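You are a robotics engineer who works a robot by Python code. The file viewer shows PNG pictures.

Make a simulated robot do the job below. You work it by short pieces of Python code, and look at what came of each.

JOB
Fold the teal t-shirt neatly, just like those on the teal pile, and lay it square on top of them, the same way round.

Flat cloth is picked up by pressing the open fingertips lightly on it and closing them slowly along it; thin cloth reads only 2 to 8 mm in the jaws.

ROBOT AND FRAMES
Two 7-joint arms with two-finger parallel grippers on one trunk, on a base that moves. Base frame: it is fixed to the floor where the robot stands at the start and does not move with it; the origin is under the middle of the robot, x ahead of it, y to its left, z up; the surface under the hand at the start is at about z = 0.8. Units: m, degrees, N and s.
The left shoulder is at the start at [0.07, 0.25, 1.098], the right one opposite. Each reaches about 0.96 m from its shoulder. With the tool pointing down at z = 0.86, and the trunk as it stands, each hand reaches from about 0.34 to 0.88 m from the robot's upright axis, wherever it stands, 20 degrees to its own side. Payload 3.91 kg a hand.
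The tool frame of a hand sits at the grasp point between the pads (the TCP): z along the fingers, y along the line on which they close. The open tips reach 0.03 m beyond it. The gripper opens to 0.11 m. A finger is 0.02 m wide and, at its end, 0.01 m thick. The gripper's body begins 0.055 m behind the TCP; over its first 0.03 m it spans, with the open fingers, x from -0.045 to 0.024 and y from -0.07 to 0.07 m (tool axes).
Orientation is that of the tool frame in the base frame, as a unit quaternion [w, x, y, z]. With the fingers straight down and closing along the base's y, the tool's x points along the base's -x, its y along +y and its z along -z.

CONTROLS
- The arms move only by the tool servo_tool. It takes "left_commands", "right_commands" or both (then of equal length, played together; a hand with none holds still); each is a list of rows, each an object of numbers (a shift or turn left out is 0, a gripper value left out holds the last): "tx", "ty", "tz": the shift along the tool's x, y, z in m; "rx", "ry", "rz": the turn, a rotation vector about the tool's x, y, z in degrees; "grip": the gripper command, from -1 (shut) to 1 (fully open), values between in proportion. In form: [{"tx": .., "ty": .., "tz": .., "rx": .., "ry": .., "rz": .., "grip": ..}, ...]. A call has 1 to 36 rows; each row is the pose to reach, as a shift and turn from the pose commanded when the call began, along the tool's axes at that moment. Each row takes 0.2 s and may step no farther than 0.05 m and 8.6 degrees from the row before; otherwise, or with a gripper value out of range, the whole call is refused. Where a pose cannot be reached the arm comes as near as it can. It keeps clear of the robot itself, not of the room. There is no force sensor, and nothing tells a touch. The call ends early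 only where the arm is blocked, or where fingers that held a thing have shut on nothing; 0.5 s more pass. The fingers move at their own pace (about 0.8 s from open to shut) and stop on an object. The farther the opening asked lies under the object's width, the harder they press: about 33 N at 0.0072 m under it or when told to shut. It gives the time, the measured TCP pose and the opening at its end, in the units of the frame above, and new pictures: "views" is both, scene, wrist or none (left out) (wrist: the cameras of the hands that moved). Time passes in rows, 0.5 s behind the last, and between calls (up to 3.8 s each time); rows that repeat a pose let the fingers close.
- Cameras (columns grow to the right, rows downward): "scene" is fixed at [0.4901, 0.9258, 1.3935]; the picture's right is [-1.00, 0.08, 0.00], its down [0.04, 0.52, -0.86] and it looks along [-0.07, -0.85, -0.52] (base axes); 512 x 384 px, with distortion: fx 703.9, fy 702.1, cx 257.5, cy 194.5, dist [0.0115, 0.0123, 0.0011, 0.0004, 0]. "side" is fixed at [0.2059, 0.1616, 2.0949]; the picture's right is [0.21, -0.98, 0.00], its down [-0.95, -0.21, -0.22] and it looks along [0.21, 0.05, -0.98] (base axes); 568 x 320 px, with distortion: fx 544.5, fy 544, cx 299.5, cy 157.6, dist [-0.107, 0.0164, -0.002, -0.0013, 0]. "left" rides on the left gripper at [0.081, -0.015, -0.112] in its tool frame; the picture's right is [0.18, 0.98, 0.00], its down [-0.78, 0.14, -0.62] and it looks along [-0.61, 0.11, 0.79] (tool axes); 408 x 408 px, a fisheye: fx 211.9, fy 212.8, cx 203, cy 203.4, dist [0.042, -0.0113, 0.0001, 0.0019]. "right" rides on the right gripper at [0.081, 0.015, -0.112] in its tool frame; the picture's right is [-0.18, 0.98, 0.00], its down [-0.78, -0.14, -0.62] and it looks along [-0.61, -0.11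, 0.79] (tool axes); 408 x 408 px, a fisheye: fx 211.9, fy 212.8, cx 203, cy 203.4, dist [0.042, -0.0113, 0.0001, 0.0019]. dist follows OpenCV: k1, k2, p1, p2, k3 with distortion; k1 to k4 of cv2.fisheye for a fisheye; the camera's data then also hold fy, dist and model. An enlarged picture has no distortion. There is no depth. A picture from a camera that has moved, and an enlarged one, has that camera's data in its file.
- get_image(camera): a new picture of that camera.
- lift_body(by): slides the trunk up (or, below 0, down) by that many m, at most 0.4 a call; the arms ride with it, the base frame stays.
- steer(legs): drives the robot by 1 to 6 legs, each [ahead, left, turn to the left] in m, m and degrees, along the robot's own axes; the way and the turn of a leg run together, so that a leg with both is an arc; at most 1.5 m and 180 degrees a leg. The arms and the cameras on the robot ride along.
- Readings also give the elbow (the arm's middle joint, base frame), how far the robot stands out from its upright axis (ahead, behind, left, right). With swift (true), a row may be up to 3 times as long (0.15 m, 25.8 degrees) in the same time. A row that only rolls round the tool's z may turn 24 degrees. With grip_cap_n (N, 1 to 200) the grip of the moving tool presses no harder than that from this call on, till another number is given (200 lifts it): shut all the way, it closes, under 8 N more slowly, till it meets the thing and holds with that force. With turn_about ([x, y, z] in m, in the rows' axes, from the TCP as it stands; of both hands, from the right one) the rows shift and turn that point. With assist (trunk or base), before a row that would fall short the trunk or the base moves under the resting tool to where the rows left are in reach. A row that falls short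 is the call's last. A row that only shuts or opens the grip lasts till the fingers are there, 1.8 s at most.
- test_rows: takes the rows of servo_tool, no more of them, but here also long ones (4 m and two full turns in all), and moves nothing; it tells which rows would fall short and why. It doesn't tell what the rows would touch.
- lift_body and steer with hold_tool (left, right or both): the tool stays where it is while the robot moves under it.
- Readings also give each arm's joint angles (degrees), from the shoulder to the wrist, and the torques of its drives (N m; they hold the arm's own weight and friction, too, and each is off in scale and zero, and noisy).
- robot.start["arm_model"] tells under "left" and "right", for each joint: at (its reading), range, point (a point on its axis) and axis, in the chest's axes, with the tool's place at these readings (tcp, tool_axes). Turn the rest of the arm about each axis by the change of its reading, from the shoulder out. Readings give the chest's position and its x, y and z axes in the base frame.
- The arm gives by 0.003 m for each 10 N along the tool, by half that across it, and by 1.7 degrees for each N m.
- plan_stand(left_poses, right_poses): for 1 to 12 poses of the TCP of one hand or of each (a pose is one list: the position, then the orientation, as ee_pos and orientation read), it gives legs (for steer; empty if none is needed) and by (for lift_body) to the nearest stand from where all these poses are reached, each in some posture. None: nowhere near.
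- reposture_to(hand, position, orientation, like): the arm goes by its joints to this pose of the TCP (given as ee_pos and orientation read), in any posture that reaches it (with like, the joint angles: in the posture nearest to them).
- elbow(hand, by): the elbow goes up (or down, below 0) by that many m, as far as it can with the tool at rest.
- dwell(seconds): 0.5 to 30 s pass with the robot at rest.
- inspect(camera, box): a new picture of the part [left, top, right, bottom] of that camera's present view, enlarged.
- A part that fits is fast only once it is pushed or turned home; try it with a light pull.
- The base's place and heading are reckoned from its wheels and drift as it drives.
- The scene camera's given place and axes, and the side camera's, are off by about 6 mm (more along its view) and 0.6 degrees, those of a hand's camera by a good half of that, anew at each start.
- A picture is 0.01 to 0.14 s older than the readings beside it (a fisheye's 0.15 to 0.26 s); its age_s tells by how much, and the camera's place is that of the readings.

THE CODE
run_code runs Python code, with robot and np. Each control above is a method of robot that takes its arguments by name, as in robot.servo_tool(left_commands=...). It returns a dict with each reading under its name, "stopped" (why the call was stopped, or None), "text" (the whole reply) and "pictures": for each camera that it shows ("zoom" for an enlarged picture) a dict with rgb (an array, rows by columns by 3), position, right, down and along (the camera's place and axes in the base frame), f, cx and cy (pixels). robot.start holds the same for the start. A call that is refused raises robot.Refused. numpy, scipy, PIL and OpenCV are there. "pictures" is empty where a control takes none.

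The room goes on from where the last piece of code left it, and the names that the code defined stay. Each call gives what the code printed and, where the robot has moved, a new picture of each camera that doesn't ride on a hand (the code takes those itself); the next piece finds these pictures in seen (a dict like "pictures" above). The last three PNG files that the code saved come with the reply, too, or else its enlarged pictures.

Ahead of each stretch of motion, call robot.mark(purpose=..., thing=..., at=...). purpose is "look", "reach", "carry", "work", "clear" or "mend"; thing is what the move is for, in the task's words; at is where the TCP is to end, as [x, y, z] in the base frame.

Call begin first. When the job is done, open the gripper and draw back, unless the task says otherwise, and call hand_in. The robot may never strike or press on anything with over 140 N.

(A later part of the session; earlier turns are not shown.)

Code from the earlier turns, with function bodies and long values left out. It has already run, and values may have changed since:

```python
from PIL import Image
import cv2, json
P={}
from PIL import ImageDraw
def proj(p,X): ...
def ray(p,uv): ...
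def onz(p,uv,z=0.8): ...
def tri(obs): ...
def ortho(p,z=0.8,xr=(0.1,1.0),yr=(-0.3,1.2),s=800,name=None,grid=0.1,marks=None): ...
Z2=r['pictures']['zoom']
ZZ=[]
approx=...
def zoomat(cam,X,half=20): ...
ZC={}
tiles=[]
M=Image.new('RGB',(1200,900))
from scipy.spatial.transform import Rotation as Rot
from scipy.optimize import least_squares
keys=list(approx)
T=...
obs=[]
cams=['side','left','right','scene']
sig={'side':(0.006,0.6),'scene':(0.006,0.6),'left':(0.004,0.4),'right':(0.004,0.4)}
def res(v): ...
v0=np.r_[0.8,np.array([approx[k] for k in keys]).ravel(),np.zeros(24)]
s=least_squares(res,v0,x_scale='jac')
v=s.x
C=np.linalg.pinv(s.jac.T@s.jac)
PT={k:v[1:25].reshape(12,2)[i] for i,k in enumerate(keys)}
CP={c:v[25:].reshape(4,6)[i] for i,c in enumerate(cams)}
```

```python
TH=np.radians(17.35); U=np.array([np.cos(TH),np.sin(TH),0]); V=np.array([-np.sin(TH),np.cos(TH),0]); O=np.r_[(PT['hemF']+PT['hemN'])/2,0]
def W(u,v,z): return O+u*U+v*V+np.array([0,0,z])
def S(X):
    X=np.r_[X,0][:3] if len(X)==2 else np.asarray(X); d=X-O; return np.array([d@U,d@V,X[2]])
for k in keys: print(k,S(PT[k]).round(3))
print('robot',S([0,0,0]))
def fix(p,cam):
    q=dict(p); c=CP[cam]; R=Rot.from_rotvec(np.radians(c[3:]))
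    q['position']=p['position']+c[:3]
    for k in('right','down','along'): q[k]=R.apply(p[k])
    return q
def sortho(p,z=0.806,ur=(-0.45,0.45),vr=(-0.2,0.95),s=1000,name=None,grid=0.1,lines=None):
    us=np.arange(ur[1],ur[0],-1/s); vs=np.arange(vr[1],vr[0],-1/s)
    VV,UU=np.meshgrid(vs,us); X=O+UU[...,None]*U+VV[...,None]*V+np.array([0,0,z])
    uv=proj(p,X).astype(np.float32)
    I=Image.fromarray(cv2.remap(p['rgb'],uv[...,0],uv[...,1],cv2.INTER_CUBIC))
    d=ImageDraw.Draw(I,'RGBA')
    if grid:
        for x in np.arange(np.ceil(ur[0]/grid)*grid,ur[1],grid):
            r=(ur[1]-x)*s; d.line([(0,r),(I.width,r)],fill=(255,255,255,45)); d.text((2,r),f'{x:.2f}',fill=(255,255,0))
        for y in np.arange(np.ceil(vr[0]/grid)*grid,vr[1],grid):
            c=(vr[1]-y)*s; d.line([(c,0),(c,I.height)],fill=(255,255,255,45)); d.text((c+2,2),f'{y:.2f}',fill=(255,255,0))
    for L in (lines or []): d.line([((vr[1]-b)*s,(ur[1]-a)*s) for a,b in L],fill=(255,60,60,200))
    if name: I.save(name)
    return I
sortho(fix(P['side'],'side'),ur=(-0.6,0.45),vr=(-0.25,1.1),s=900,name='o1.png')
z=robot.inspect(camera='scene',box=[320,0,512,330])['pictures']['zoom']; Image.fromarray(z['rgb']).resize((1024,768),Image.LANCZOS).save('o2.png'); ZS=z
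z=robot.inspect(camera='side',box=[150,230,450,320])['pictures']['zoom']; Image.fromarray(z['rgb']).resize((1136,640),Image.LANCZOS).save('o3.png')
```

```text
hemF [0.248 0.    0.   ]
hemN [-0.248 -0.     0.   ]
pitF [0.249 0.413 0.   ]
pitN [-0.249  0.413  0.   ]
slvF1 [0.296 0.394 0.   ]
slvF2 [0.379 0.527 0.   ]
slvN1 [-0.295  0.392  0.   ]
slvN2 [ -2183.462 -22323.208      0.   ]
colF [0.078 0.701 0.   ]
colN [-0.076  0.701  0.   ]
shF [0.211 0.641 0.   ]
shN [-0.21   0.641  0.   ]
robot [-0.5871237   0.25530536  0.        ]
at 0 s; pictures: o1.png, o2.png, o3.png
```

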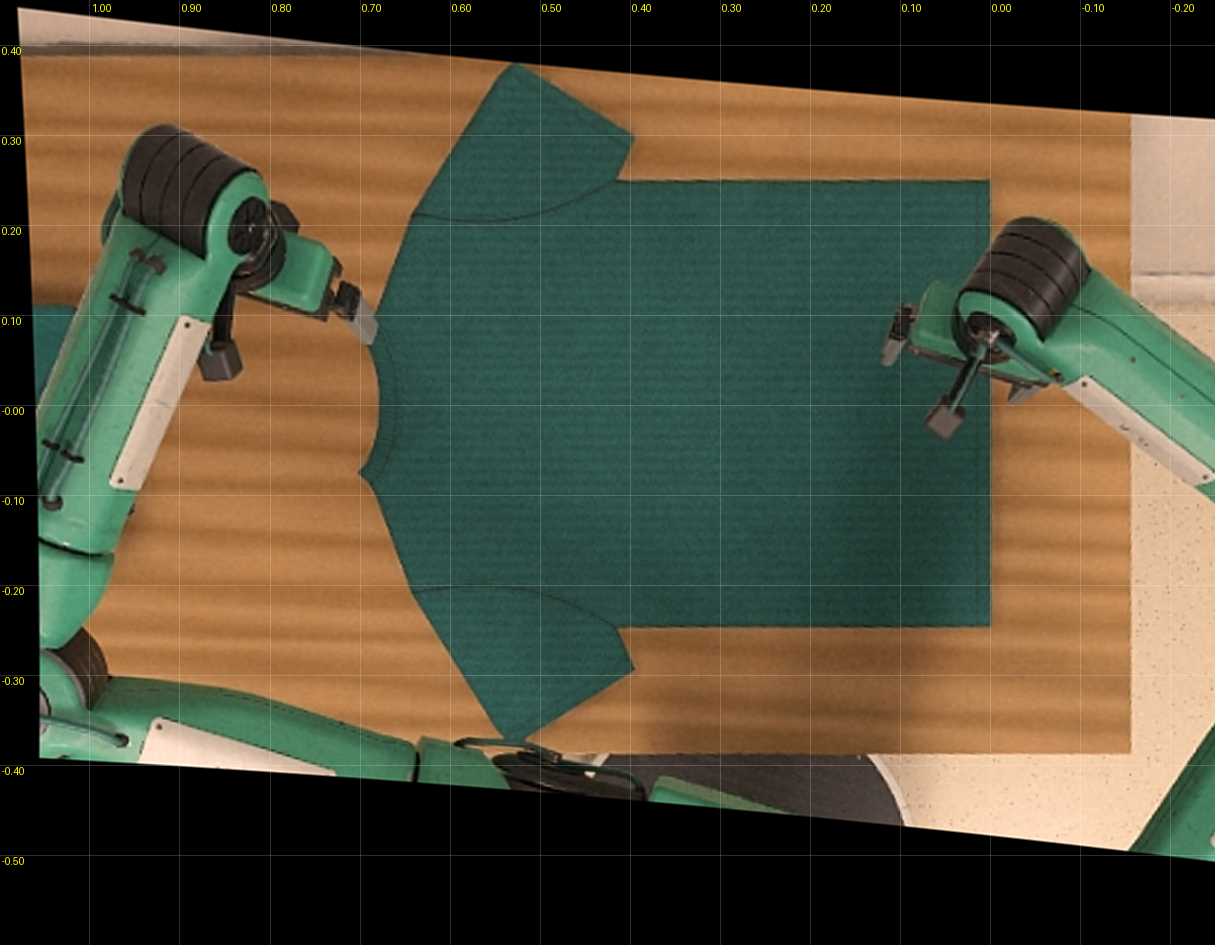

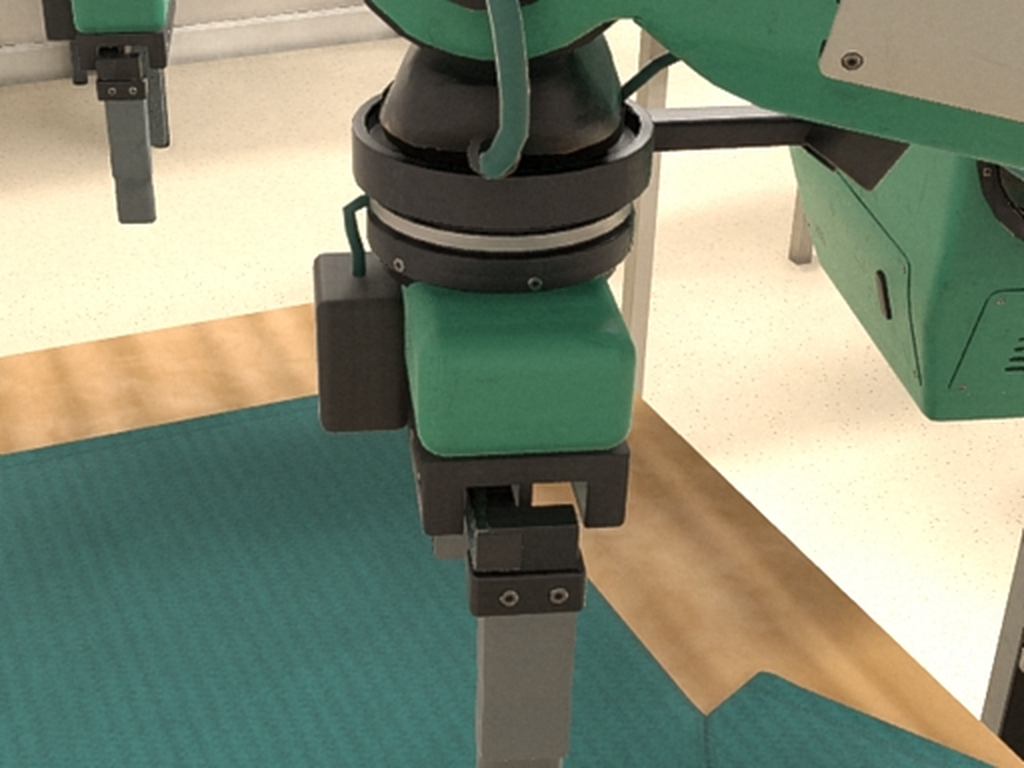

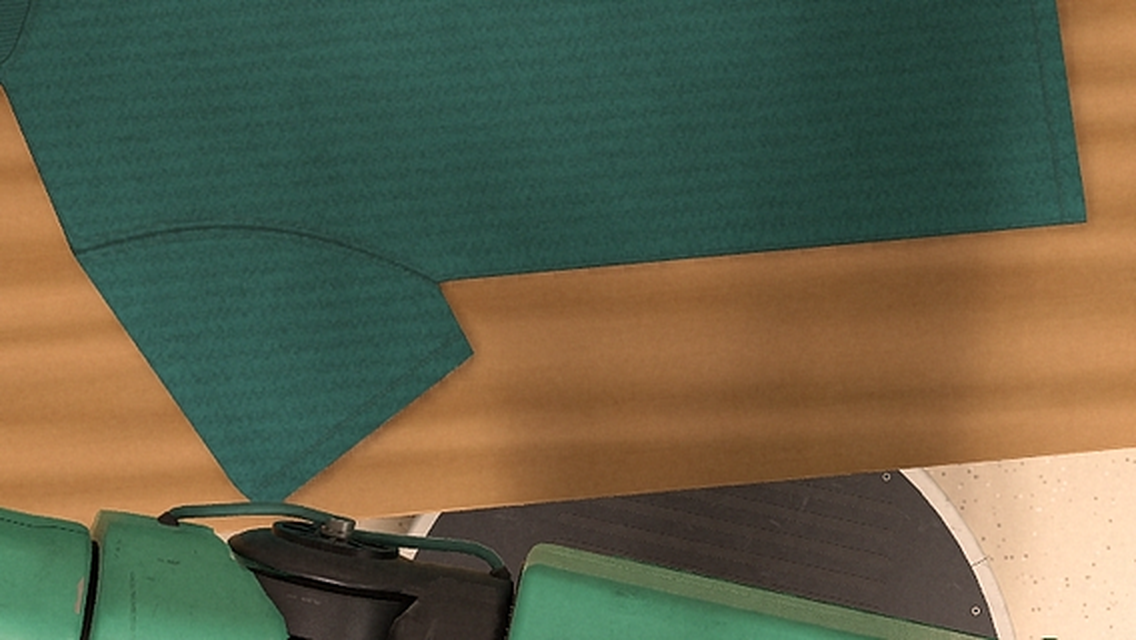

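```python
def ony(p,uv,y):
    d=ray(p,uv); return p['position']+d*(y-p['position'][1])/d[1]
for y in (0.05,0.1,0.15,0.18): print(y,ony(ZS,(930/2,418/2),y).round(3),ony(ZS,(985/2,715/2),y).round(3),ony(ZS,(1022/2,520/2),y).round(3))
AM=robot.start['arm_model']
def fk(h,q):
    m=AM[h]; R=np.eye(3); t=np.zeros(3); pts=[]
    for i in range(7):
        a=np.array(m['axis'][i]);p=np.array(m['point'][i])
        pts.append(R@p+t)
        Ri=Rot.from_rotvec(a/np.linalg.norm(a)*np.radians(q[i]-m['at'][i])).as_matrix()
        t=R@(p-Ri@p)+t; R=R@Ri
    return R@np.array(m['tcp'])+t, R@np.array(m['tool_axes']).T, pts
for h in('left','right'):
    p,R,pts=fk(h,AM[h]['at']); print(p,R.round(2)); print(np.linalg.norm(pts[3]-pts[1]),np.linalg.norm(pts[5]-pts[3]))
    p,R,pts=fk(h,[0,0,0,2,0,0,0]); print(np.round(pts,3),p,R.round(2),np.linalg.norm(pts[5]-pts[1]))
# pile
Zp=fix(ZZ[0],'left')
for nm,uv in {'topN':(335,432),'topF':(250,696),'lowN':(295,450),'lowF':(221,685),'corFfold':(675,718),'corFsh':(272,768),'corNsh':(500,228)}.items():
    print(nm,[S(onz(Zp,(uv[0]/2,uv[1]/2),z)).round(3) for z in (0.81,0.825,0.84,0.855)])
```

```text
0.05 [0.095 0.05  0.874] [0.013 0.05  0.623] [0.018 0.05  0.792]
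0.1 [0.117 0.1   0.903] [0.04  0.1   0.667] [0.045 0.1   0.826]
0.15 [0.14  0.15  0.933] [0.067 0.15  0.711] [0.072 0.15  0.861]
0.18 [0.153 0.18  0.951] [0.083 0.18  0.738] [0.088 0.18  0.881]
[0.4325 0.5639 0.0314] [[-1. -0. -0.]
 [-0.  1.  0.]
 [ 0.  0. -1.]]
0.40045621483503036 0.37057807544429827
[[ 0.066  0.172  0.001]
 [ 0.066  0.248  0.001]
 [ 0.067  0.248 -0.119]
 [ 0.088  0.249 -0.399]
 [ 0.072  0.249 -0.518]
 [ 0.082  0.249 -0.769]
 [ 0.084  0.249 -0.824]] [ 0.08896564  0.24977272 -0.95927992] [[-1.   -0.    0.04]
 [-0.    1.    0.  ]
 [-0.04  0.   -1.  ]] 0.7705719441088348
[ 0.569   0.0097 -0.0328] [[-1. -0.  0.]
 [-0.  1.  0.]
 [-0.  0. -1.]]
0.4005359035092859 0.3704827391390859
[[ 0.066 -0.176  0.   ]
 [ 0.066 -0.252  0.   ]
 [ 0.067 -0.252 -0.12 ]
 [ 0.088 -0.251 -0.4  ]
 [ 0.072 -0.251 -0.519]
 [ 0.082 -0.251 -0.77 ]
 [ 0.084 -0.251 -0.825]] [ 0.08895509 -0.25043115 -0.96021309] [[-1.    0.    0.04]
 [ 0.    1.    0.  ]
 [-0.04  0.   -1.  ]] 0.7705594930957764
topN [array([-0.122,  0.974,  0.81 ]), array([-0.12 ,  0.964,  0.825]), array([-0.118,  0.953,  0.84 ]), array([-0.117,  0.943,  0.855])]
topF [array([0.041, 0.979, 0.81 ]), array([0.037, 0.968, 0.825]), array([0.033, 0.957, 0.84 ]), array([0.029, 0.947, 0.855])]
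lowN [array([-0.116,  0.951,  0.81 ]), array([-0.115,  0.941,  0.825]), array([-0.113,  0.932,  0.84 ]), array([-0.112,  0.922,  0.855])]
lowF [array([0.029, 0.949, 0.81 ]), array([0.025, 0.94 , 0.825]), array([0.021, 0.93 , 0.84 ]), array([0.018, 0.921, 0.855])]
corFfold [array([0.107, 1.377, 0.81 ]), array([0.101, 1.353, 0.825]), array([0.094, 1.328, 0.84 ]), array([0.088, 1.303, 0.855])]
corFsh [array([0.113, 1.025, 0.81 ]), array([0.106, 1.013, 0.825]), array([0.099, 1.001, 0.84 ]), array([0.093, 0.988, 0.855])]
corNsh [array([-0.193,  1.027,  0.81 ]), array([-0.189,  1.015,  0.825]), array([-0.185,  1.002,  0.84 ]), array([-0.181,  0.99 ,  0.855])]
at 0 s; pictures: none, as the robot has not moved
```

```python
def Rtool(psi,tu=0,tv=0):
    # psi: where the hand camera looks, from +u toward +v; tu/tv: lean of the finger direction toward +u/+v (deg)
    a=TH+np.radians(psi)
    R0=np.array([[-np.cos(a),-np.sin(a),0],[-np.sin(a),np.cos(a),0],[0,0,-1]]).T
    Rt=Rot.from_rotvec(-V*np.radians(tu)+U*np.radians(tv)).as_matrix()
    return Rt@R0
print(Rtool(-17.35).round(2), Rtool(0,30)[:,2]@U, Rtool(0,0,30)[:,2]@V)
def quat(R):
    q=Rot.from_matrix(R).as_quat(); return [q[3],q[0],q[1],q[2]]
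def Rq(q): return Rot.from_quat([q[1],q[2],q[3],q[0]]).as_matrix()
def chest(u,v,hd,z=1.098):
    return W(u,v,z),Rot.from_rotvec([0,0,TH+np.radians(hd)]).as_matrix()
def ik(h,ch,p,R,q0,w=0.002):
    c,Rc=ch; pl=Rc.T@(p-c); Rl=Rc.T@R
    lo,hi=np.array(AM[h]['range']).T; lo=lo+3; hi=hi-3
    def f(q):
        pp,RR,_=fk(h,q)
        return np.r_[(pp-pl)*100,Rot.from_matrix(RR@Rl.T).as_rotvec()*30,(q-q0)*w]
    s=least_squares(f,np.clip(q0,lo+.01,hi-.01),bounds=(lo,hi),x_scale=50,max_nfev=60)
    e=s.fun
    return s.x,np.linalg.norm(e[:3])/100,np.degrees(np.linalg.norm(e[3:6])/30)
def follow(h,ch,poses,q0,show=True):
    q=np.array(q0,float); out=[]
    for p,R in poses:
        q,ep,er=ik(h,ch,p,R,q); out.append((q,ep,er))
        if show:
            el=ch[0]+ch[1]@fk(h,q)[2][3]
            print(h[0],S(p).round(2),q.round(0),round(ep,3),round(er,1),'elb',S(el).round(2))
    return out
ch=chest(-0.52,0.27,-8)
for psi in (90,-90):
    print('psi',psi)
    poses=[(W(0.1,0.65,1.1),Rtool(psi*0.3)),(W(0.2,0.6,1.0),Rtool(psi*0.7)),(W(0.335,0.52,0.835),Rtool(psi)),(W(0.28,0.52,0.97),Rtool(psi,10)),(W(0.14,0.52,1.02),Rtool(psi,30)),(W(0.0,0.52,0.96),Rtool(psi,45)),(W(-0.06,0.52,0.85),Rtool(psi,55))]
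    follow('left',ch,poses,AM['left']['at'])
    poses=[(W(0.05,0.0,1.05),Rtool(psi*0.3)),(W(0.15,0.0,0.95),Rtool(psi*0.7)),(W(0.215,0.02,0.835),Rtool(psi)),(W(0.19,0.02,0.90),Rtool(psi,10)),(W(0.14,0.02,0.92),Rtool(psi,30)),(W(0.08,0.02,0.89),Rtool(psi,45)),(W(0.04,0.02,0.85),Rtool(psi,55))]
    follow('right',ch,poses,AM['right']['at'])
```

```text
[[-1.  0.  0.]
 [ 0.  1.  0.]
 [ 0.  0. -1.]] 0.5 0.5
psi 90
l [0.1  0.65 1.1 ] [-26. 132.  21.  90. 128. -80.  49.] 0.0 0.0 elb [-0.25  0.77  1.34]
l [0.2 0.6 1. ] [-47. 144.  24.  76. 135. -69.  81.] 0.0 0.0 elb [-0.14  0.7   1.31]
l [0.34 0.52 0.84] [-63. 144.  32.  74. 126. -51. 115.] 0.104 10.1 elb [-0.09  0.69  1.24]
l [0.28 0.52 0.97] [-63. 144.  47.  69. 115. -66. 120.] 0.01 1.1 elb [-0.09  0.69  1.24]
l [0.14 0.52 1.02] [-43. 127.  42. 110.  86. -58. 152.] 0.0 0.0 elb [-0.2   0.79  1.28]
l [0.   0.52 0.96] [-63. 104.  61. 141.  49. -71. 169.] 0.011 2.1 elb [-0.26  0.87  1.14]
l [-0.06  0.52  0.85] [ -9.  46. -12. 141.   3. -73. 140.] 0.048 0.4 elb [-0.41  0.79  0.82]
r [0.05 0.   1.05] [ 101.   38.  -85.   93.  -80.  102. -158.] 0.0 0.0 elb [-0.2  -0.26  1.16]
r [0.15 0.   0.95] [ 107.   30. -110.   96.  -90.   75. -169.] 0.074 21.5 elb [-0.18 -0.22  1.19]
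r [0.21 0.02 0.84] [ 111.   15. -144.   95. -111.   34. -169.] 0.092 32.7 elb [-0.14 -0.13  1.23]
r [0.19 0.02 0.9 ] [ 119.   17. -144.  100. -112.   35. -169.] 0.075 26.2 elb [-0.16 -0.14  1.27]
r [0.14 0.02 0.92] [ 124.   21. -144.  106. -121.   36. -169.] 0.03 10.3 elb [-0.19 -0.17  1.29]
r [0.08 0.02 0.89] [ 121.   29. -142.  116. -141.   43. -161.] 0.0 0.0 elb [-0.21 -0.21  1.27]
r [0.04 0.02 0.85] [  96.   44. -121.  123. -161.   63. -169.] 0.004 1.5 elb [-0.23 -0.29  1.12]
psi -90
l [0.1  0.65 1.1 ] [-28. 129.  28.  90. 124. -84.  -2.] 0.0 0.0 elb [-0.24  0.79  1.32]
l [0.2 0.6 1. ] [-52. 138.  37.  76. 124. -75. -39.] 0.0 0.0 elb [-0.14  0.73  1.27]
l [0.34 0.52 0.84] [-63. 144.  32.  74. 126. -51. -65.] 0.104 10.1 elb [-0.09  0.69  1.24]
l [0.28 0.52 0.97] [-63. 144.  47.  69. 115. -66. -59.] 0.01 1.1 elb [-0.09  0.69  1.24]
l [0.14 0.52 1.02] [-43. 128.  41. 110.  86. -57. -28.] 0.0 0.0 elb [-0.2   0.79  1.28]
l [0.   0.52 0.96] [-54. 108.  49. 141.  47. -70.  -4.] 0.009 0.7 elb [-0.25  0.86  1.17]
l [-0.06  0.52  0.85] [-63. 128.  16. 141.  -2. -73.  43.] 0.048 0.4 elb [-0.15  0.78  1.2 ]
r [0.05 0.   1.05] [ 103.   38.  -88.   93.  -79.  100. -104.] 0.0 0.0 elb [-0.2  -0.26  1.17]
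r [0.15 0.   0.95] [ 95.  28. -93.  74. -86.  91. -80.] 0.0 0.0 elb [-0.16 -0.21  1.13]
r [0.21 0.02 0.84] [ 86.  16. -95.  53. -89.  83. -62.] 0.0 0.0 elb [-0.12 -0.14  1.07]
r [0.19 0.02 0.9 ] [ 91.  26. -94.  72. -94.  79. -51.] 0.0 0.0 elb [-0.15 -0.19  1.11]
r [0.14 0.02 0.92] [  91.   38.  -93.   98. -115.   70.  -32.] 0.0 0.0 elb [-0.2  -0.26  1.1 ]
r [0.08 0.02 0.89] [  83.   46.  -93.  116. -141.   67.  -16.] 0.0 0.0 elb [-0.24 -0.3   1.06]
r [0.04 0.02 0.85] [  90.   46. -113.  124. -161.   64.    5.] 0.004 1.4 elb [-0.24 -0.3   1.09]
at 0 s; pictures: none, as the robot has not moved
```

```python
def tip2tcp(tip,R): return tip-0.03*R[:,2]
ch=chest(-0.52,0.22,-8)
def arcposes(v,u0,u1,psi,h,tmax=40):
    out=[]
    for s_ in (0,0.25,0.5,0.75,1):
        R=Rtool(psi,tmax*s_); u=(u0+u1)/2+(u0-u1)/2*np.cos(np.pi*s_); z=0.805+h*np.sin(np.pi*s_)+0.015*s_
        out.append((tip2tcp(W(u,v,z),R),R))
    return out
for psi in (90,-90):
    for q0 in ([90,15,-90,40,95,-85,psi],[90,15,-90,40,-85,85,-psi]):
        print(psi,q0); follow('left',ch,arcposes(0.52,0.335,-0.025,psi,0.12),q0)
follow('right',ch,arcposes(0.025,0.211,0.08,-90,0.05),[90,15,-90,40,-85,85,-60]);
```

```text
90 [90, 15, -90, 40, 95, -85, 90]
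l [0.34 0.52 0.84] [ 85.  24. -93.  24.  93. -84.  98.] 0.0 0.0 elb [-0.03  0.55  1.07]
l [0.28 0.52 0.92] [ 92.  45. -92.  66.  87. -81. 119.] 0.0 0.0 elb [-0.09  0.68  1.11]
l [0.14 0.52 0.96] [ 94.  65. -90. 104.  78. -80. 138.] 0.0 0.0 elb [-0.18  0.78  1.11]
l [0.01 0.52 0.93] [ 90.  81. -92. 133.  62. -75. 154.] 0.0 0.0 elb [-0.28  0.83  1.1 ]
l [-0.04  0.52  0.84] [ 55.  85. -80. 141.  30. -65. 169.] 0.011 0.7 elb [-0.32  0.84  1.07]
90 [90, 15, -90, 40, -85, 85, -90]
l [0.34 0.52 0.84] [ 85.  24. -93.  24. -87.  84. -82.] 0.0 0.0 elb [-0.03  0.55  1.07]
l [0.28 0.52 0.92] [ 92.  45. -92.  66. -93.  81. -61.] 0.0 0.0 elb [-0.09  0.68  1.11]
l [0.14 0.52 0.96] [  94.   65.  -90.  104. -102.   80.  -42.] 0.0 0.0 elb [-0.18  0.78  1.11]
l [0.01 0.52 0.93] [  90.   81.  -92.  133. -118.   75.  -25.] 0.0 0.0 elb [-0.28  0.83  1.1 ]
l [-0.04  0.52  0.84] [  91.   85. -117.  141. -151.   63.   -8.] 0.011 0.7 elb [-0.31  0.84  1.09]
-90 [90, 15, -90, 40, 95, -85, -90]
l [0.34 0.52 0.84] [ 85.  24. -93.  24.  93. -84. -82.] 0.0 0.0 elb [-0.03  0.55  1.07]
l [0.28 0.52 0.92] [ 92.  45. -92.  66.  87. -81. -61.] 0.0 0.0 elb [-0.09  0.68  1.11]
l [0.14 0.52 0.96] [ 94.  65. -90. 104.  78. -80. -42.] 0.0 0.0 elb [-0.18  0.78  1.11]
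l [0.01 0.52 0.93] [ 90.  81. -92. 133.  62. -75. -25.] 0.0 0.0 elb [-0.28  0.83  1.1 ]
l [-0.04  0.52  0.84] [  92.   85. -117.  141.   29.  -63.   -8.] 0.011 0.7 elb [-0.31  0.84  1.09]
-90 [90, 15, -90, 40, -85, 85, 90]
l [0.34 0.52 0.84] [ 85.  24. -93.  24. -87.  84.  98.] 0.0 0.0 elb [-0.03  0.55  1.07]
l [0.28 0.52 0.92] [ 92.  45. -92.  66. -93.  81. 119.] 0.0 0.0 elb [-0.09  0.68  1.11]
l [0.14 0.52 0.96] [  94.   65.  -90.  104. -102.   80.  138.] 0.0 0.0 elb [-0.18  0.78  1.11]
l [0.01 0.52 0.93] [  90.   81.  -92.  133. -118.   75.  155.] 0.0 0.0 elb [-0.28  0.83  1.1 ]
l [-0.04  0.52  0.84] [  55.   85.  -79.  141. -150.   65.  169.] 0.011 0.7 elb [-0.32  0.84  1.07]
r [0.21 0.02 0.84] [ 86.  12. -95.  53. -90.  83. -57.] 0.0 0.0 elb [-0.11 -0.16  1.07]
r [0.19 0.02 0.87] [ 89.  21. -95.  72. -96.  78. -46.] 0.0 0.0 elb [-0.13 -0.21  1.09]
r [0.14 0.02 0.89] [  90.   29.  -95.   92. -107.   74.  -32.] 0.0 0.0 elb [-0.16 -0.26  1.1 ]
r [0.08 0.02 0.88] [  88.   35.  -96.  108. -122.   72.  -19.] 0.0 0.0 elb [-0.19 -0.3   1.08]
r [0.06 0.02 0.84] [  82.   38.  -98.  115. -141.   71.   -9.] 0.0 0.0 elb [-0.2  -0.31  1.05]
at 0 s; pictures: none, as the robot has not moved
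```

```python
last=dict(robot.start)
def upd(r):
    global last
    last={**last,**{k:v for k,v in r.items() if k!='pictures'}}
    if r.get('stopped'): print('STOPPED',r['stopped'])
    return r
def pose(h): return np.array(last[h+'_ee_pos']),Rq(last[h+'_orientation'])
def state():
    for h in('left','right'):
        p,R=pose(h); print(h,'tcp',S(p).round(4),'tip',S(p+0.03*R[:,2]).round(4),'gap',last[h+'_finger_gap'],'q',last[h+'_joint angles'],'tq',last[h+'_joint torques'])
    b=last['robot x, y, heading']; print('base',S([b[0],b[1],0]).round(3),round(b[2]-17.35,1),'chest z',last['chest position'][2],'t',last['clock'])
def leg_to(u,v,hd):
    b=last['robot x, y, heading']; d=W(u,v,0)[:2]-np.array(b[:2]); th=np.radians(hd+17.35-b[2]); a=np.radians(b[2])+th/2
    k=1/np.sinc(th/2/np.pi)
    return [float(k*(np.cos(a)*d[0]+np.sin(a)*d[1])),float(k*(-np.sin(a)*d[0]+np.cos(a)*d[1])),float(np.degrees(th))]
tgtL=W(0.33,0.52,0.93)
robot.mark(purpose='reach',thing='teal t-shirt, far sleeve and hem corner',at=list(tgtL))
lg=leg_to(-0.52,0.22,-8); print(lg)
r=upd(robot.steer(legs=[lg])); state()
Zp2=robot.inspect(camera='left',box=[300,0,408,160])['pictures']['zoom']
PL2=robot.get_image(camera='left')['pictures']['left']
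Image.fromarray(Zp2['rgb']).resize((816,816),Image.LANCZOS).save('o2.png')
```

```text
[0.07513108300696619, -0.019820343504239724, 9.450000000000001]
left tcp [-0.0034  0.7211  1.1239] tip [-0.0037  0.7211  1.0939] gap 0.1099 q [3.9, 110.0, 10.8, 98.7, 112.6, -101.3, 12.2] tq [11.33, 24.3, 10.96, -0.96, -0.07, 0.15, 0.2]
right tcp [0.0527 0.1533 1.0613] tip [0.0525 0.1532 1.0313] gap 0.1099 q [103.8, 14.7, -85.5, 86.7, -76.9, 98.7, -106.7] tq [23.16, 0.33, 9.47, -1.87, -0.19, -0.8, -0.09]
base [-0.522  0.222  0.   ] -8.5 chest z 1.098 t 1.7
at 2 s; pictures: scene, side, o2.png
```

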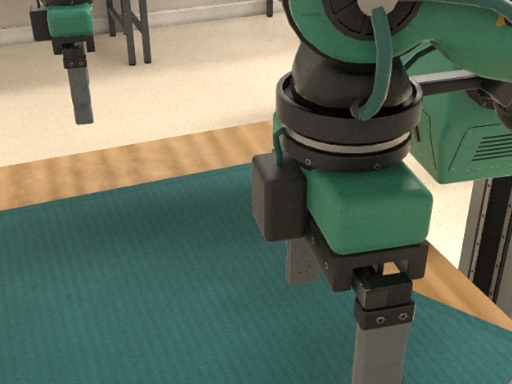

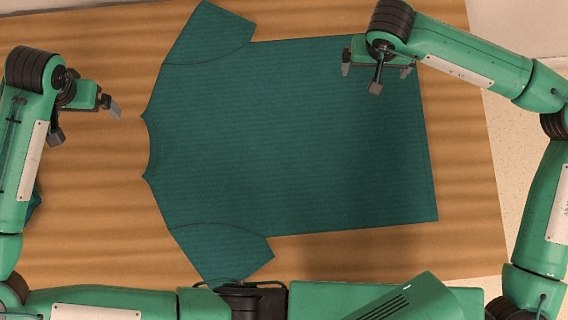

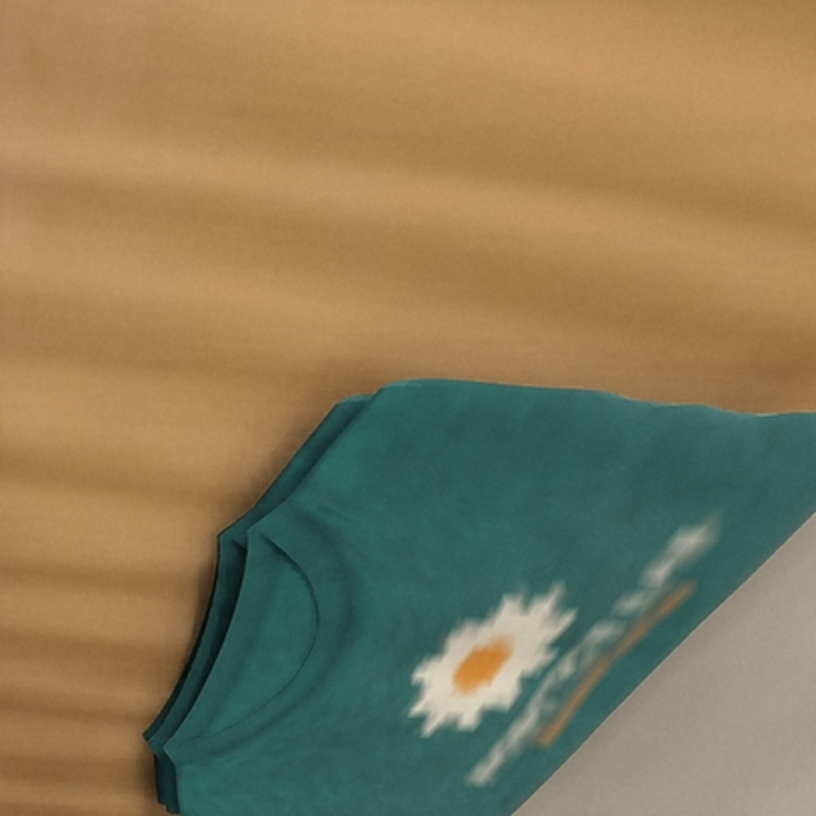

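```python
Zp3=robot.inspect(camera='left',box=[300,80,400,190])['pictures']['zoom']
Zc2=robot.inspect(camera='left',box=[130,30,260,160])['pictures']['zoom']
Zs2=robot.inspect(camera='side',box=[0,130,100,250])['pictures']['zoom']
def fixh(p,h,Rt0=None):
    # hand camera correction, carried in the camera's own axes
    c=CP[h]; B0=np.c_[P[h]['right'],P[h]['down'],P[h]['along']]; B=np.c_[p['right'],p['down'],p['along']]
    M=B@B0.T; q=dict(p); R=Rot.from_rotvec(M@np.radians(c[3:])); q['position']=p['position']+M@c[:3]
    for k in('right','down','along'): q[k]=R.apply(p[k])
    return q
a=sortho(fixh(ZZ[0],'left'),z=0.86,ur=(-0.25,0.15),vr=(0.85,1.35),s=1400,grid=0.05)
b=sortho(fixh(Zp2,'left'),z=0.86,ur=(-0.25,0.15),vr=(0.85,1.35),s=1400,grid=0.05)
M=Image.new('RGB',(a.width*2,a.height)); M.paste(a,(0,0)); M.paste(b,(a.width,0)); M.save('o1.png')
a=sortho(fixh(Z2,'left'),z=0.808,ur=(-0.12,0.12),vr=(0.6,0.75),s=3000,grid=0.05)
b=sortho(fixh(Zc2,'left'),z=0.808,ur=(-0.12,0.12),vr=(0.6,0.75),s=3000,grid=0.05)
M=Image.new('RGB',(a.width*2,a.height)); M.paste(a,(0,0)); M.paste(b,(a.width,0)); M.save('o2.png')
sortho(fix(Zs2,'side'),z=0.86,ur=(-0.25,0.15),vr=(0.85,1.1),s=1400,grid=0.05,name='o3.png')
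```

```text
at 2 s; pictures: o1.png, o2.png, o3.png
```

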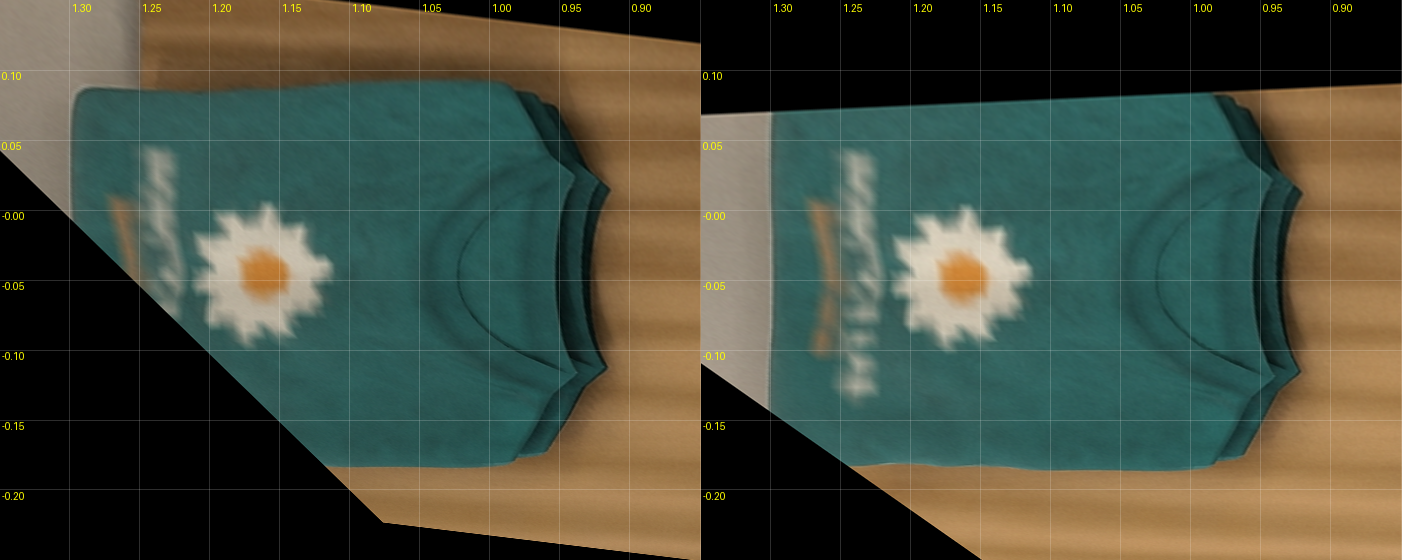

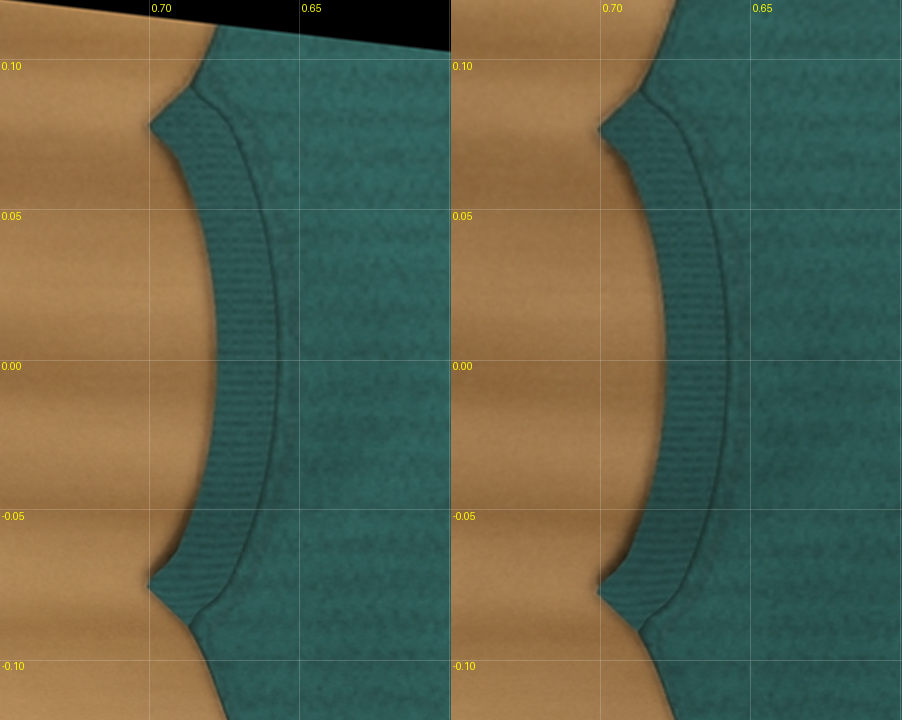

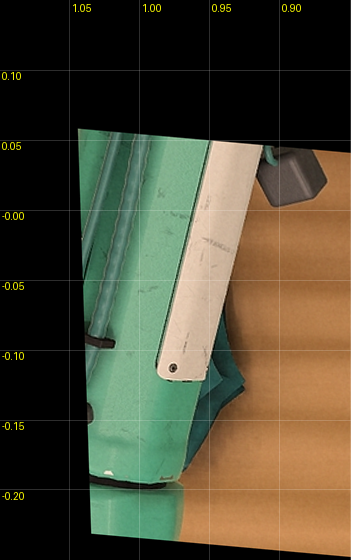

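```python
from scipy.spatial.transform import Slerp
CMD={h:pose(h) for h in('left','right')}; GAP={'left':0.11,'right':0.11}
def sync(hs=('left','right')):
    for h in hs: CMD[h]=pose(h)
def g(gap): return float(np.clip(-1+2*gap/0.11,-1,1))
def rows(h,seq):
    p0,R0=CMD[h]; out=[]
    for p,R,gap in seq:
        t=R0.T@(p-p0); rv=np.degrees(Rot.from_matrix(R0.T@R).as_rotvec())
        out.append(dict(tx=float(t[0]),ty=float(t[1]),tz=float(t[2]),rx=float(rv[0]),ry=float(rv[1]),rz=float(rv[2]),grip=g(gap)))
    return out
def steps(h,seq):
    ps=[CMD[h]]+[(p,R) for p,R,_ in seq]
    return max(np.linalg.norm(a[0]-b[0]) for a,b in zip(ps,ps[1:])).round(3),max(np.degrees(Rot.from_matrix(a[1].T@b[1]).magnitude()) for a,b in zip(ps,ps[1:])).round(1)
def args(L,Rr):
    kw={}
    if L: kw['left_commands']=rows('left',L)
    if Rr: kw['right_commands']=rows('right',Rr)
    return kw
def test(L=None,Rr=None):
    print('steps',L and steps('left',L),Rr and steps('right',Rr)); r=robot.test_rows(**args(L,Rr)); print(r['text']); return r
def go(L=None,Rr=None,**kw):
    r=upd(robot.servo_tool(**args(L,Rr),**kw))
    for h,s_ in(('left',L),('right',Rr)):
        if s_:
            CMD[h]=s_[-1][:2]; GAP[h]=s_[-1][2]
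            if r.get('stopped'): CMD[h]=pose(h)
    return r
def ease(t): return 0.5*t+0.5*(3*t*t-2*t**3)
def line(h,p1,R1,gap1,n,via=None,start=None):
    p0,R0,g0=start if start else (*CMD[h],GAP[h])
    sl=Slerp([0,1],Rot.from_matrix([R0,R1])); out=[]
    for i in range(1,n+1):
        t=ease(i/n); t=min(t,1)
        p=(1-t)*p0+t*p1 if via is None else (1-t)**2*p0+2*t*(1-t)*via+t*t*p1
        out.append((p,sl(t).as_matrix(),g0+(gap1-g0)*t))
    return out
L=line('left',W(0.325,0.52,0.90),Rtool(-90),0.05,15)
Rr=line('right',W(0.211,0.028,0.90),Rtool(-90),0.05,15)
test(L,Rr);
```

```text
steps (np.float64(0.037), np.float64(6.8)) (np.float64(0.022), np.float64(6.8))
left hand would fall short: row 13, 14, 15 (row 13: joint 1, 2 at its end (1 is at the shoulder); short by 0.019 m and 3.0 degrees; another posture of the arm reaches the last pose; with assist the robot looks for a place from which the rows are in reach)
at 2 s; pictures: scene, side
```

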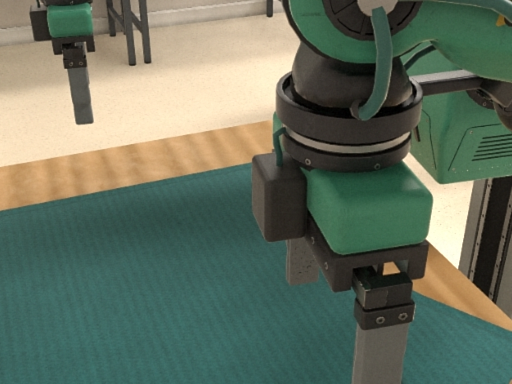

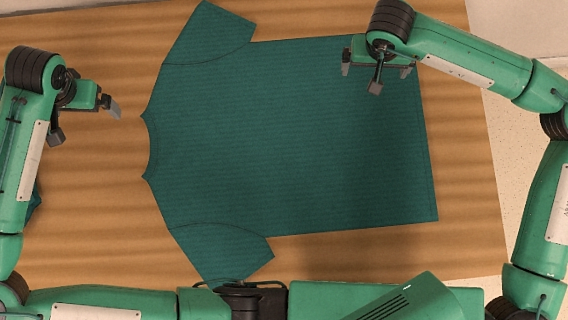

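```python
def chnow():
    return np.array(last['chest position']),np.array(last['chest axes']).T
ch=chnow()
pI,RI=W(0.26,0.55,1.0),Rtool(-70)
qI,ep,er=ik('left',ch,pI,RI,np.array([90,40,-85,60,95,-95,-45.])); print(qI.round(1),ep,er)
q0=np.array(last['left_joint angles'])
for t in np.linspace(0,1,9):
    p,R,pts=fk('left',q0+(qI-q0)*t); print(S(ch[0]+ch[1]@p).round(2),'elb',S(ch[0]+ch[1]@pts[3]).round(2),(ch[1]@R[:,2]).round(2))
```

```text
[ 96.2  44.4 -86.6  60.   89.9 -99.  -46.2] 3.765583630228038e-07 7.252050768218141e-05
[-0.01  0.72  1.13] elb [-0.35  0.83  1.24] [-0.01 -0.   -1.  ]
[-0.    0.77  1.08] elb [-0.36  0.85  1.18] [ 0.05 -0.12 -0.99]
[0.01 0.79 1.03] elb [-0.35  0.85  1.13] [ 0.09 -0.22 -0.97]
[0.04 0.78 0.98] elb [-0.32  0.85  1.08] [ 0.1  -0.31 -0.95]
[0.08 0.75 0.94] elb [-0.27  0.83  1.05] [ 0.08 -0.36 -0.93]
[0.13 0.7  0.92] elb [-0.22  0.8   1.03] [ 0.04 -0.36 -0.93]
[0.18 0.64 0.92] elb [-0.16  0.77  1.05] [ 0.   -0.3  -0.95]
[0.22 0.59 0.95] elb [-0.12  0.72  1.08] [-0.02 -0.18 -0.98]
[0.26 0.55 1.  ] elb [-0.08  0.68  1.13] [ 0. -0. -1.]
at 2 s; pictures: none, as the robot has not moved
```

```python
r=upd(robot.reposture_to(hand='left',position=list(pI),orientation=quat(RI),like=[float(x) for x in qI])); sync(); state()
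PLi=robot.get_image(camera='left')['pictures']['left']; PRi=robot.get_image(camera='right')['pictures']['right']
ZLi=zoomat('left',W(0.33,0.47,0.806),half=70); ZRi=zoomat('right',W(0.23,0.02,0.806),half=50)
L=line('left',W(0.325,0.52,0.885),Rtool(-90),0.05,13)
Rr=line('right',W(0.211,0.028,0.885),Rtool(-90),0.05,13)
t=test(L,Rr)
if 'short' not in t['text']:
    r=go(L,Rr,views='wrist'); state()
    def savew(r):
        ims=[Image.fromarray(r['pictures'][h]['rgb']).resize((700,700),Image.LANCZOS) for h in('left','right') if h in r['pictures']]
        M=Image.new('RGB',(700*len(ims),700))
        for i,m in enumerate(ims): M.paste(m,(700*i,0))
        M.save('w.png')
    savew(r)
```

```text
left tcp [0.2604 0.5502 0.9999] tip [0.2603 0.5501 0.9699] gap 0.1099 q [98.6, 45.1, -90.2, 61.3, 92.6, -98.0, -45.4] tq [27.9, 0.94, 9.37, 1.67, 0.03, -0.18, 0.06]
right tcp [0.0531 0.1529 1.061 ] tip [0.0529 0.1528 1.031 ] gap 0.1099 q [104.1, 14.7, -85.5, 86.7, -76.6, 98.7, -106.5] tq [22.41, 1.5, 9.24, -1.36, -0.08, -0.57, -0.11]
base [-0.522  0.222  0.   ] -8.5 chest z 1.0966 t 6.7
steps (np.float64(0.013), np.float64(1.9)) (np.float64(0.026), np.float64(7.9))
every row is in reach
left tcp [0.325  0.5195 0.8849] tip [0.3252 0.5197 0.8549] gap 0.0499 q [88.8, 32.5, -91.0, 41.1, 90.1, -87.5, -73.5] tq [31.47, 3.93, 7.68, 2.51, -0.11, 0.01, 0.29]
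right tcp [0.2093 0.0273 0.8856] tip [0.2094 0.0272 0.8556] gap 0.0499 q [91.1, 14.4, -95.6, 58.4, -86.6, 85.8, -54.3] tq [27.19, 0.01, 8.7, -0.75, -0.23, -0.64, -0.08]
base [-0.522  0.222  0.   ] -8.5 chest z 1.0985 t 10.4
at 10 s; pictures: scene, side, w.png
```

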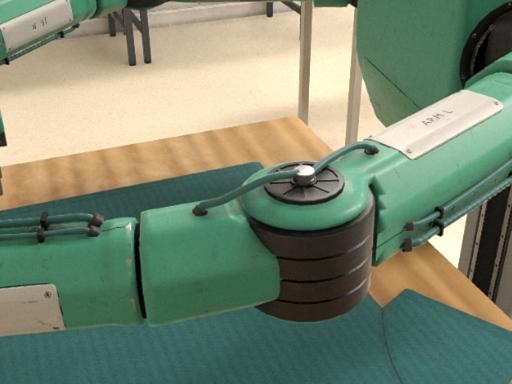

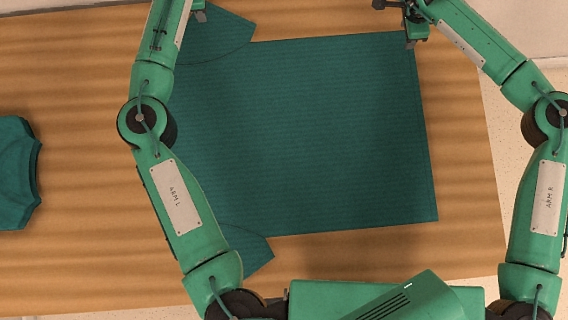

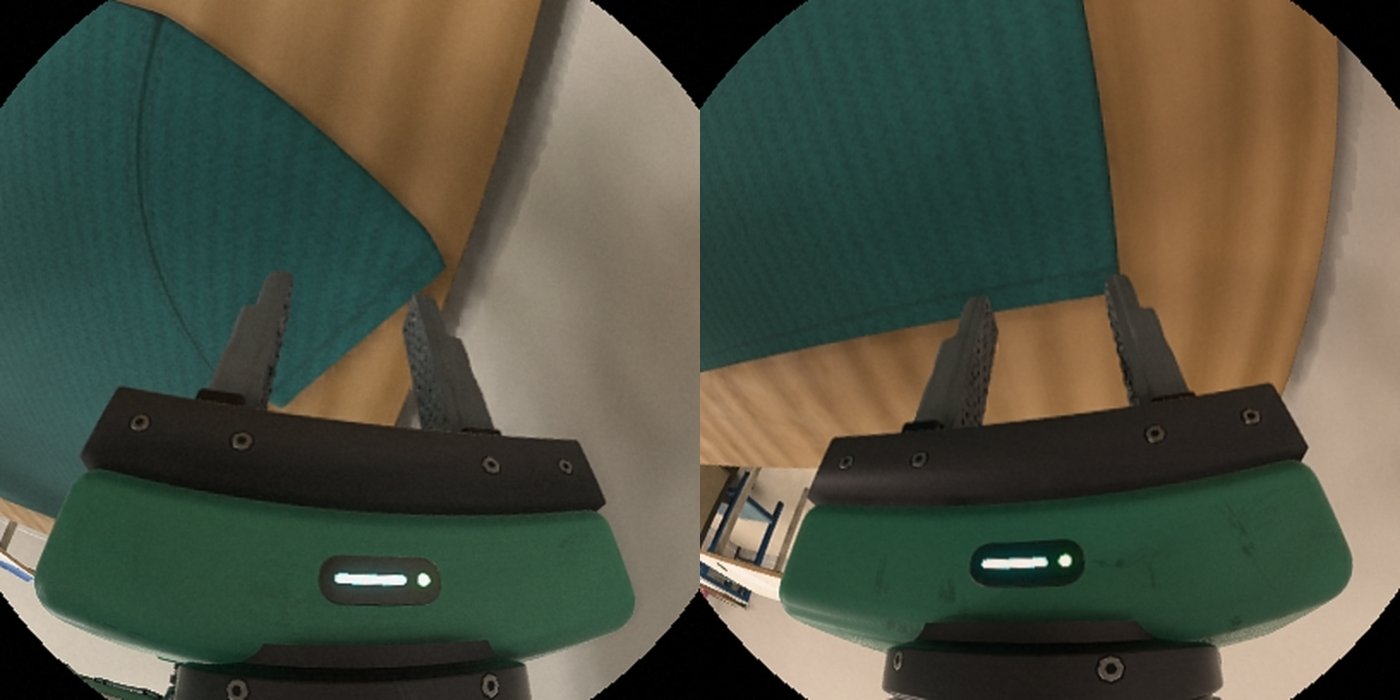

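```python
PLh=r['pictures']['left']; PRh=r['pictures']['right']
Zw=robot.inspect(camera='side',box=[450,20,568,110])['pictures']['zoom']
Zw2=robot.inspect(camera='side',box=[0,0,140,60])['pictures']['zoom']
a=sortho(fix(Zw,'side'),z=0.0,ur=(0.25,0.55),vr=(-0.8,-0.4),s=1500,grid=0.05)
b=sortho(fix(Zw2,'side'),z=0.805,ur=(0.25,0.55),vr=(0.7,1.1),s=1500,grid=0.05)
M=Image.new('RGB',(a.width*2,a.height)); M.paste(a,(0,0)); M.paste(b,(a.width,0)); M.save('o1.png')
ZLh=zoomat('left',W(0.33,0.50,0.806),half=90); ZRh=zoomat('right',W(0.22,0.02,0.806),half=70)
ims=[sortho(fixh(ZLi,'left'),z=0.808,ur=(0.25,0.42),vr=(0.38,0.58),s=3000,grid=0.02),sortho(fixh(ZLh,'left'),z=0.808,ur=(0.25,0.42),vr=(0.38,0.58),s=3000,grid=0.02),
 sortho(fixh(ZRi,'right'),z=0.808,ur=(0.15,0.32),vr=(-0.08,0.12),s=3000,grid=0.02),sortho(fixh(ZRh,'right'),z=0.808,ur=(0.15,0.32),vr=(-0.08,0.12),s=3000,grid=0.02)]
def mont(ims,nc,name):
    w=max(i.width for i in ims);h=max(i.height for i in ims); M=Image.new('RGB',(w*nc,h*((len(ims)+nc-1)//nc)))
    for i,m in enumerate(ims): M.paste(m,((i%nc)*w,(i//nc)*h))
    M.save(name)
mont(ims,2,'o2.png')
Zs3=robot.inspect(camera='side',box=[0,105,80,240])['pictures']['zoom']
mont([sortho(fix(Zs3,'side'),z=0.845,ur=(-0.22,0.13),vr=(0.88,1.08),s=2400,grid=0.05),sortho(fixh(ZZ[0],'left'),z=0.845,ur=(-0.22,0.13),vr=(0.88,1.08),s=2400,grid=0.05)],2,'o3.png')
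```

```text
at 10 s; pictures: o1.png, o2.png, o3.png
```

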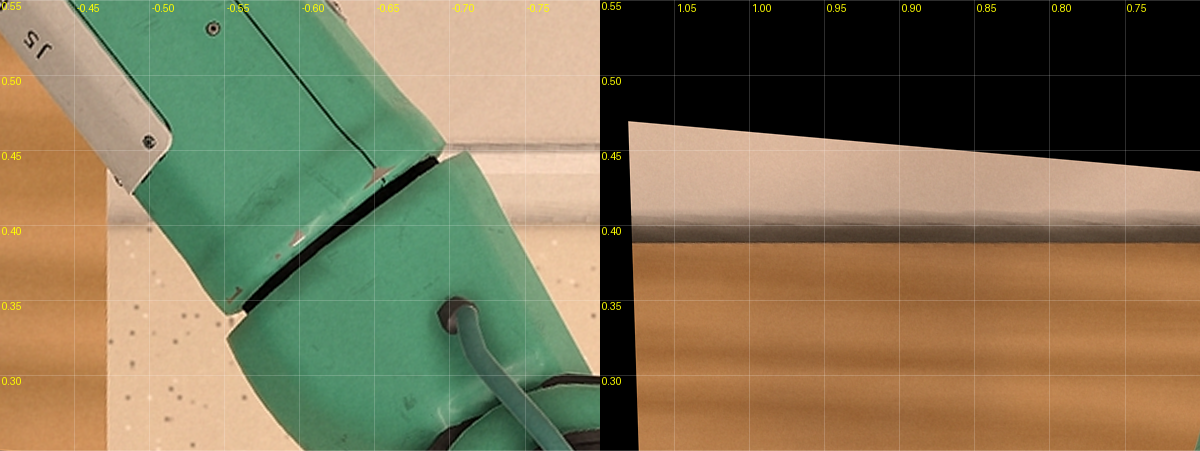

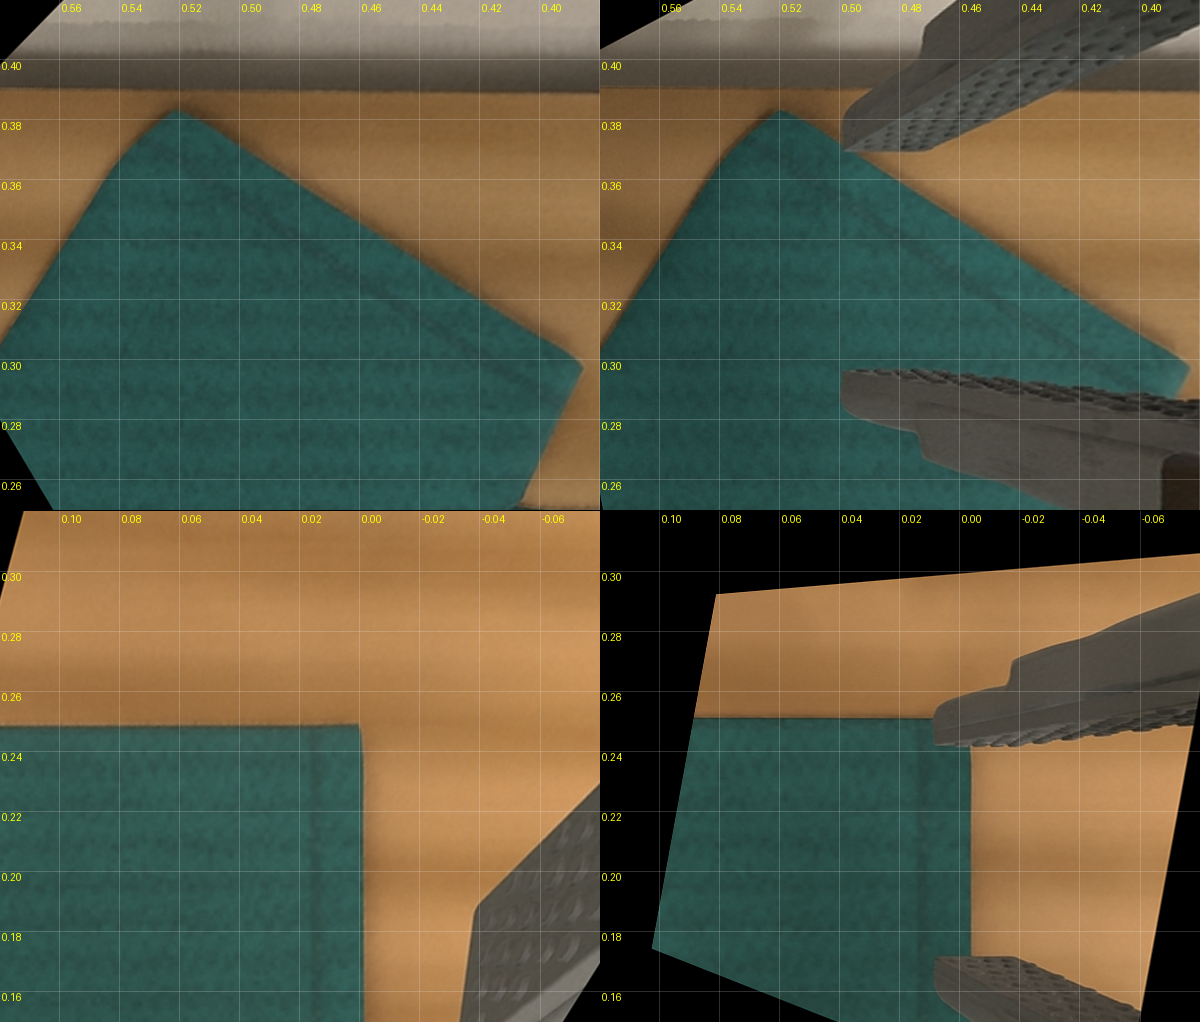

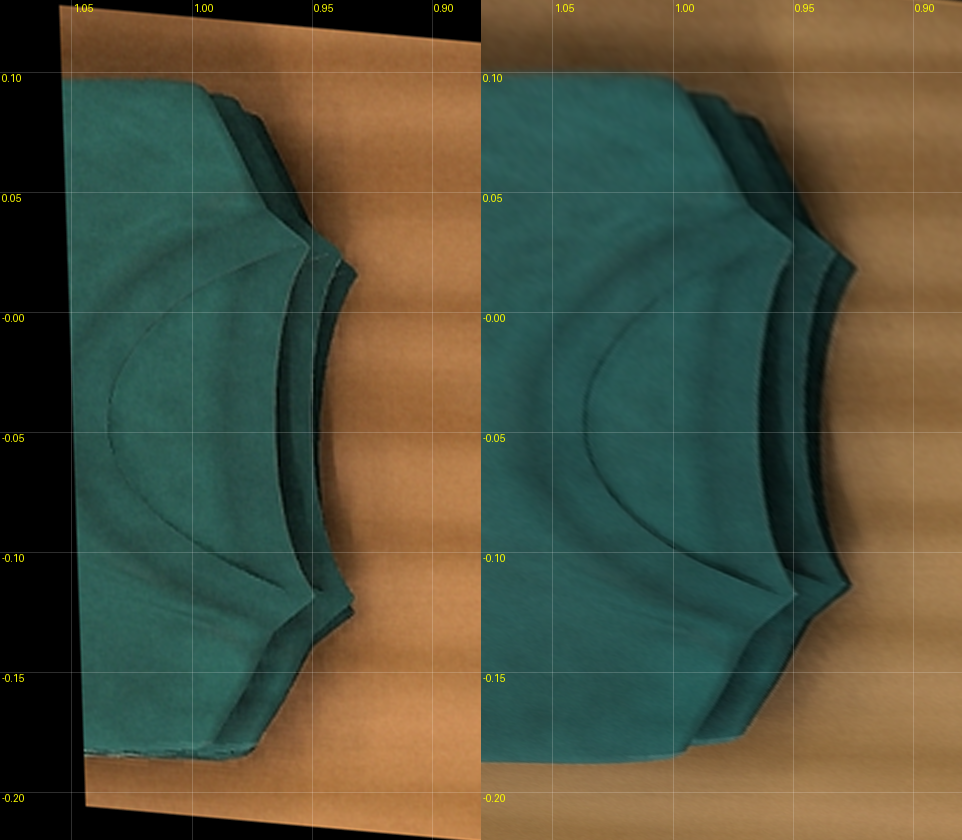

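```python
robot.mark(purpose='reach',thing='teal t-shirt, far sleeve and hem corner',at=list(W(0.323,0.522,0.834)))
L=line('left',W(0.323,0.522,0.840),Rtool(-90),0.05,5)
Rr=line('right',W(0.212,0.023,0.840),Rtool(-90),0.05,5)
r=go(L,Rr,views='wrist'); state(); savew(r)
def tipzoom(name='z.png',half=55):
    ims=[]
    for h in('left','right'):
        p,R=pose(h); z=zoomat(h,p+0.025*R[:,2],half=half); ims.append(Image.fromarray(z['rgb']).resize((700,700),Image.LANCZOS))
    mont(ims,2,name)
tipzoom()
```

```text
left tcp [0.3234 0.5223 0.8399] tip [0.3237 0.5224 0.8099] gap 0.0499 q [85.0, 32.4, -90.2, 40.3, 89.1, -84.3, -74.1] tq [31.1, 4.1, 8.35, 2.27, 0.08, 0.02, 0.1]
right tcp [0.2105 0.0229 0.8411] tip [0.2105 0.0228 0.8111] gap 0.0499 q [87.8, 14.2, -96.7, 57.1, -88.2, 82.5, -55.1] tq [26.09, 0.86, 8.03, -0.19, -0.31, -0.76, 0.02]
base [-0.522  0.222  0.   ] -8.5 chest z 1.0985 t 11.9
at 12 s; pictures: scene, side, w.png, z.png
```

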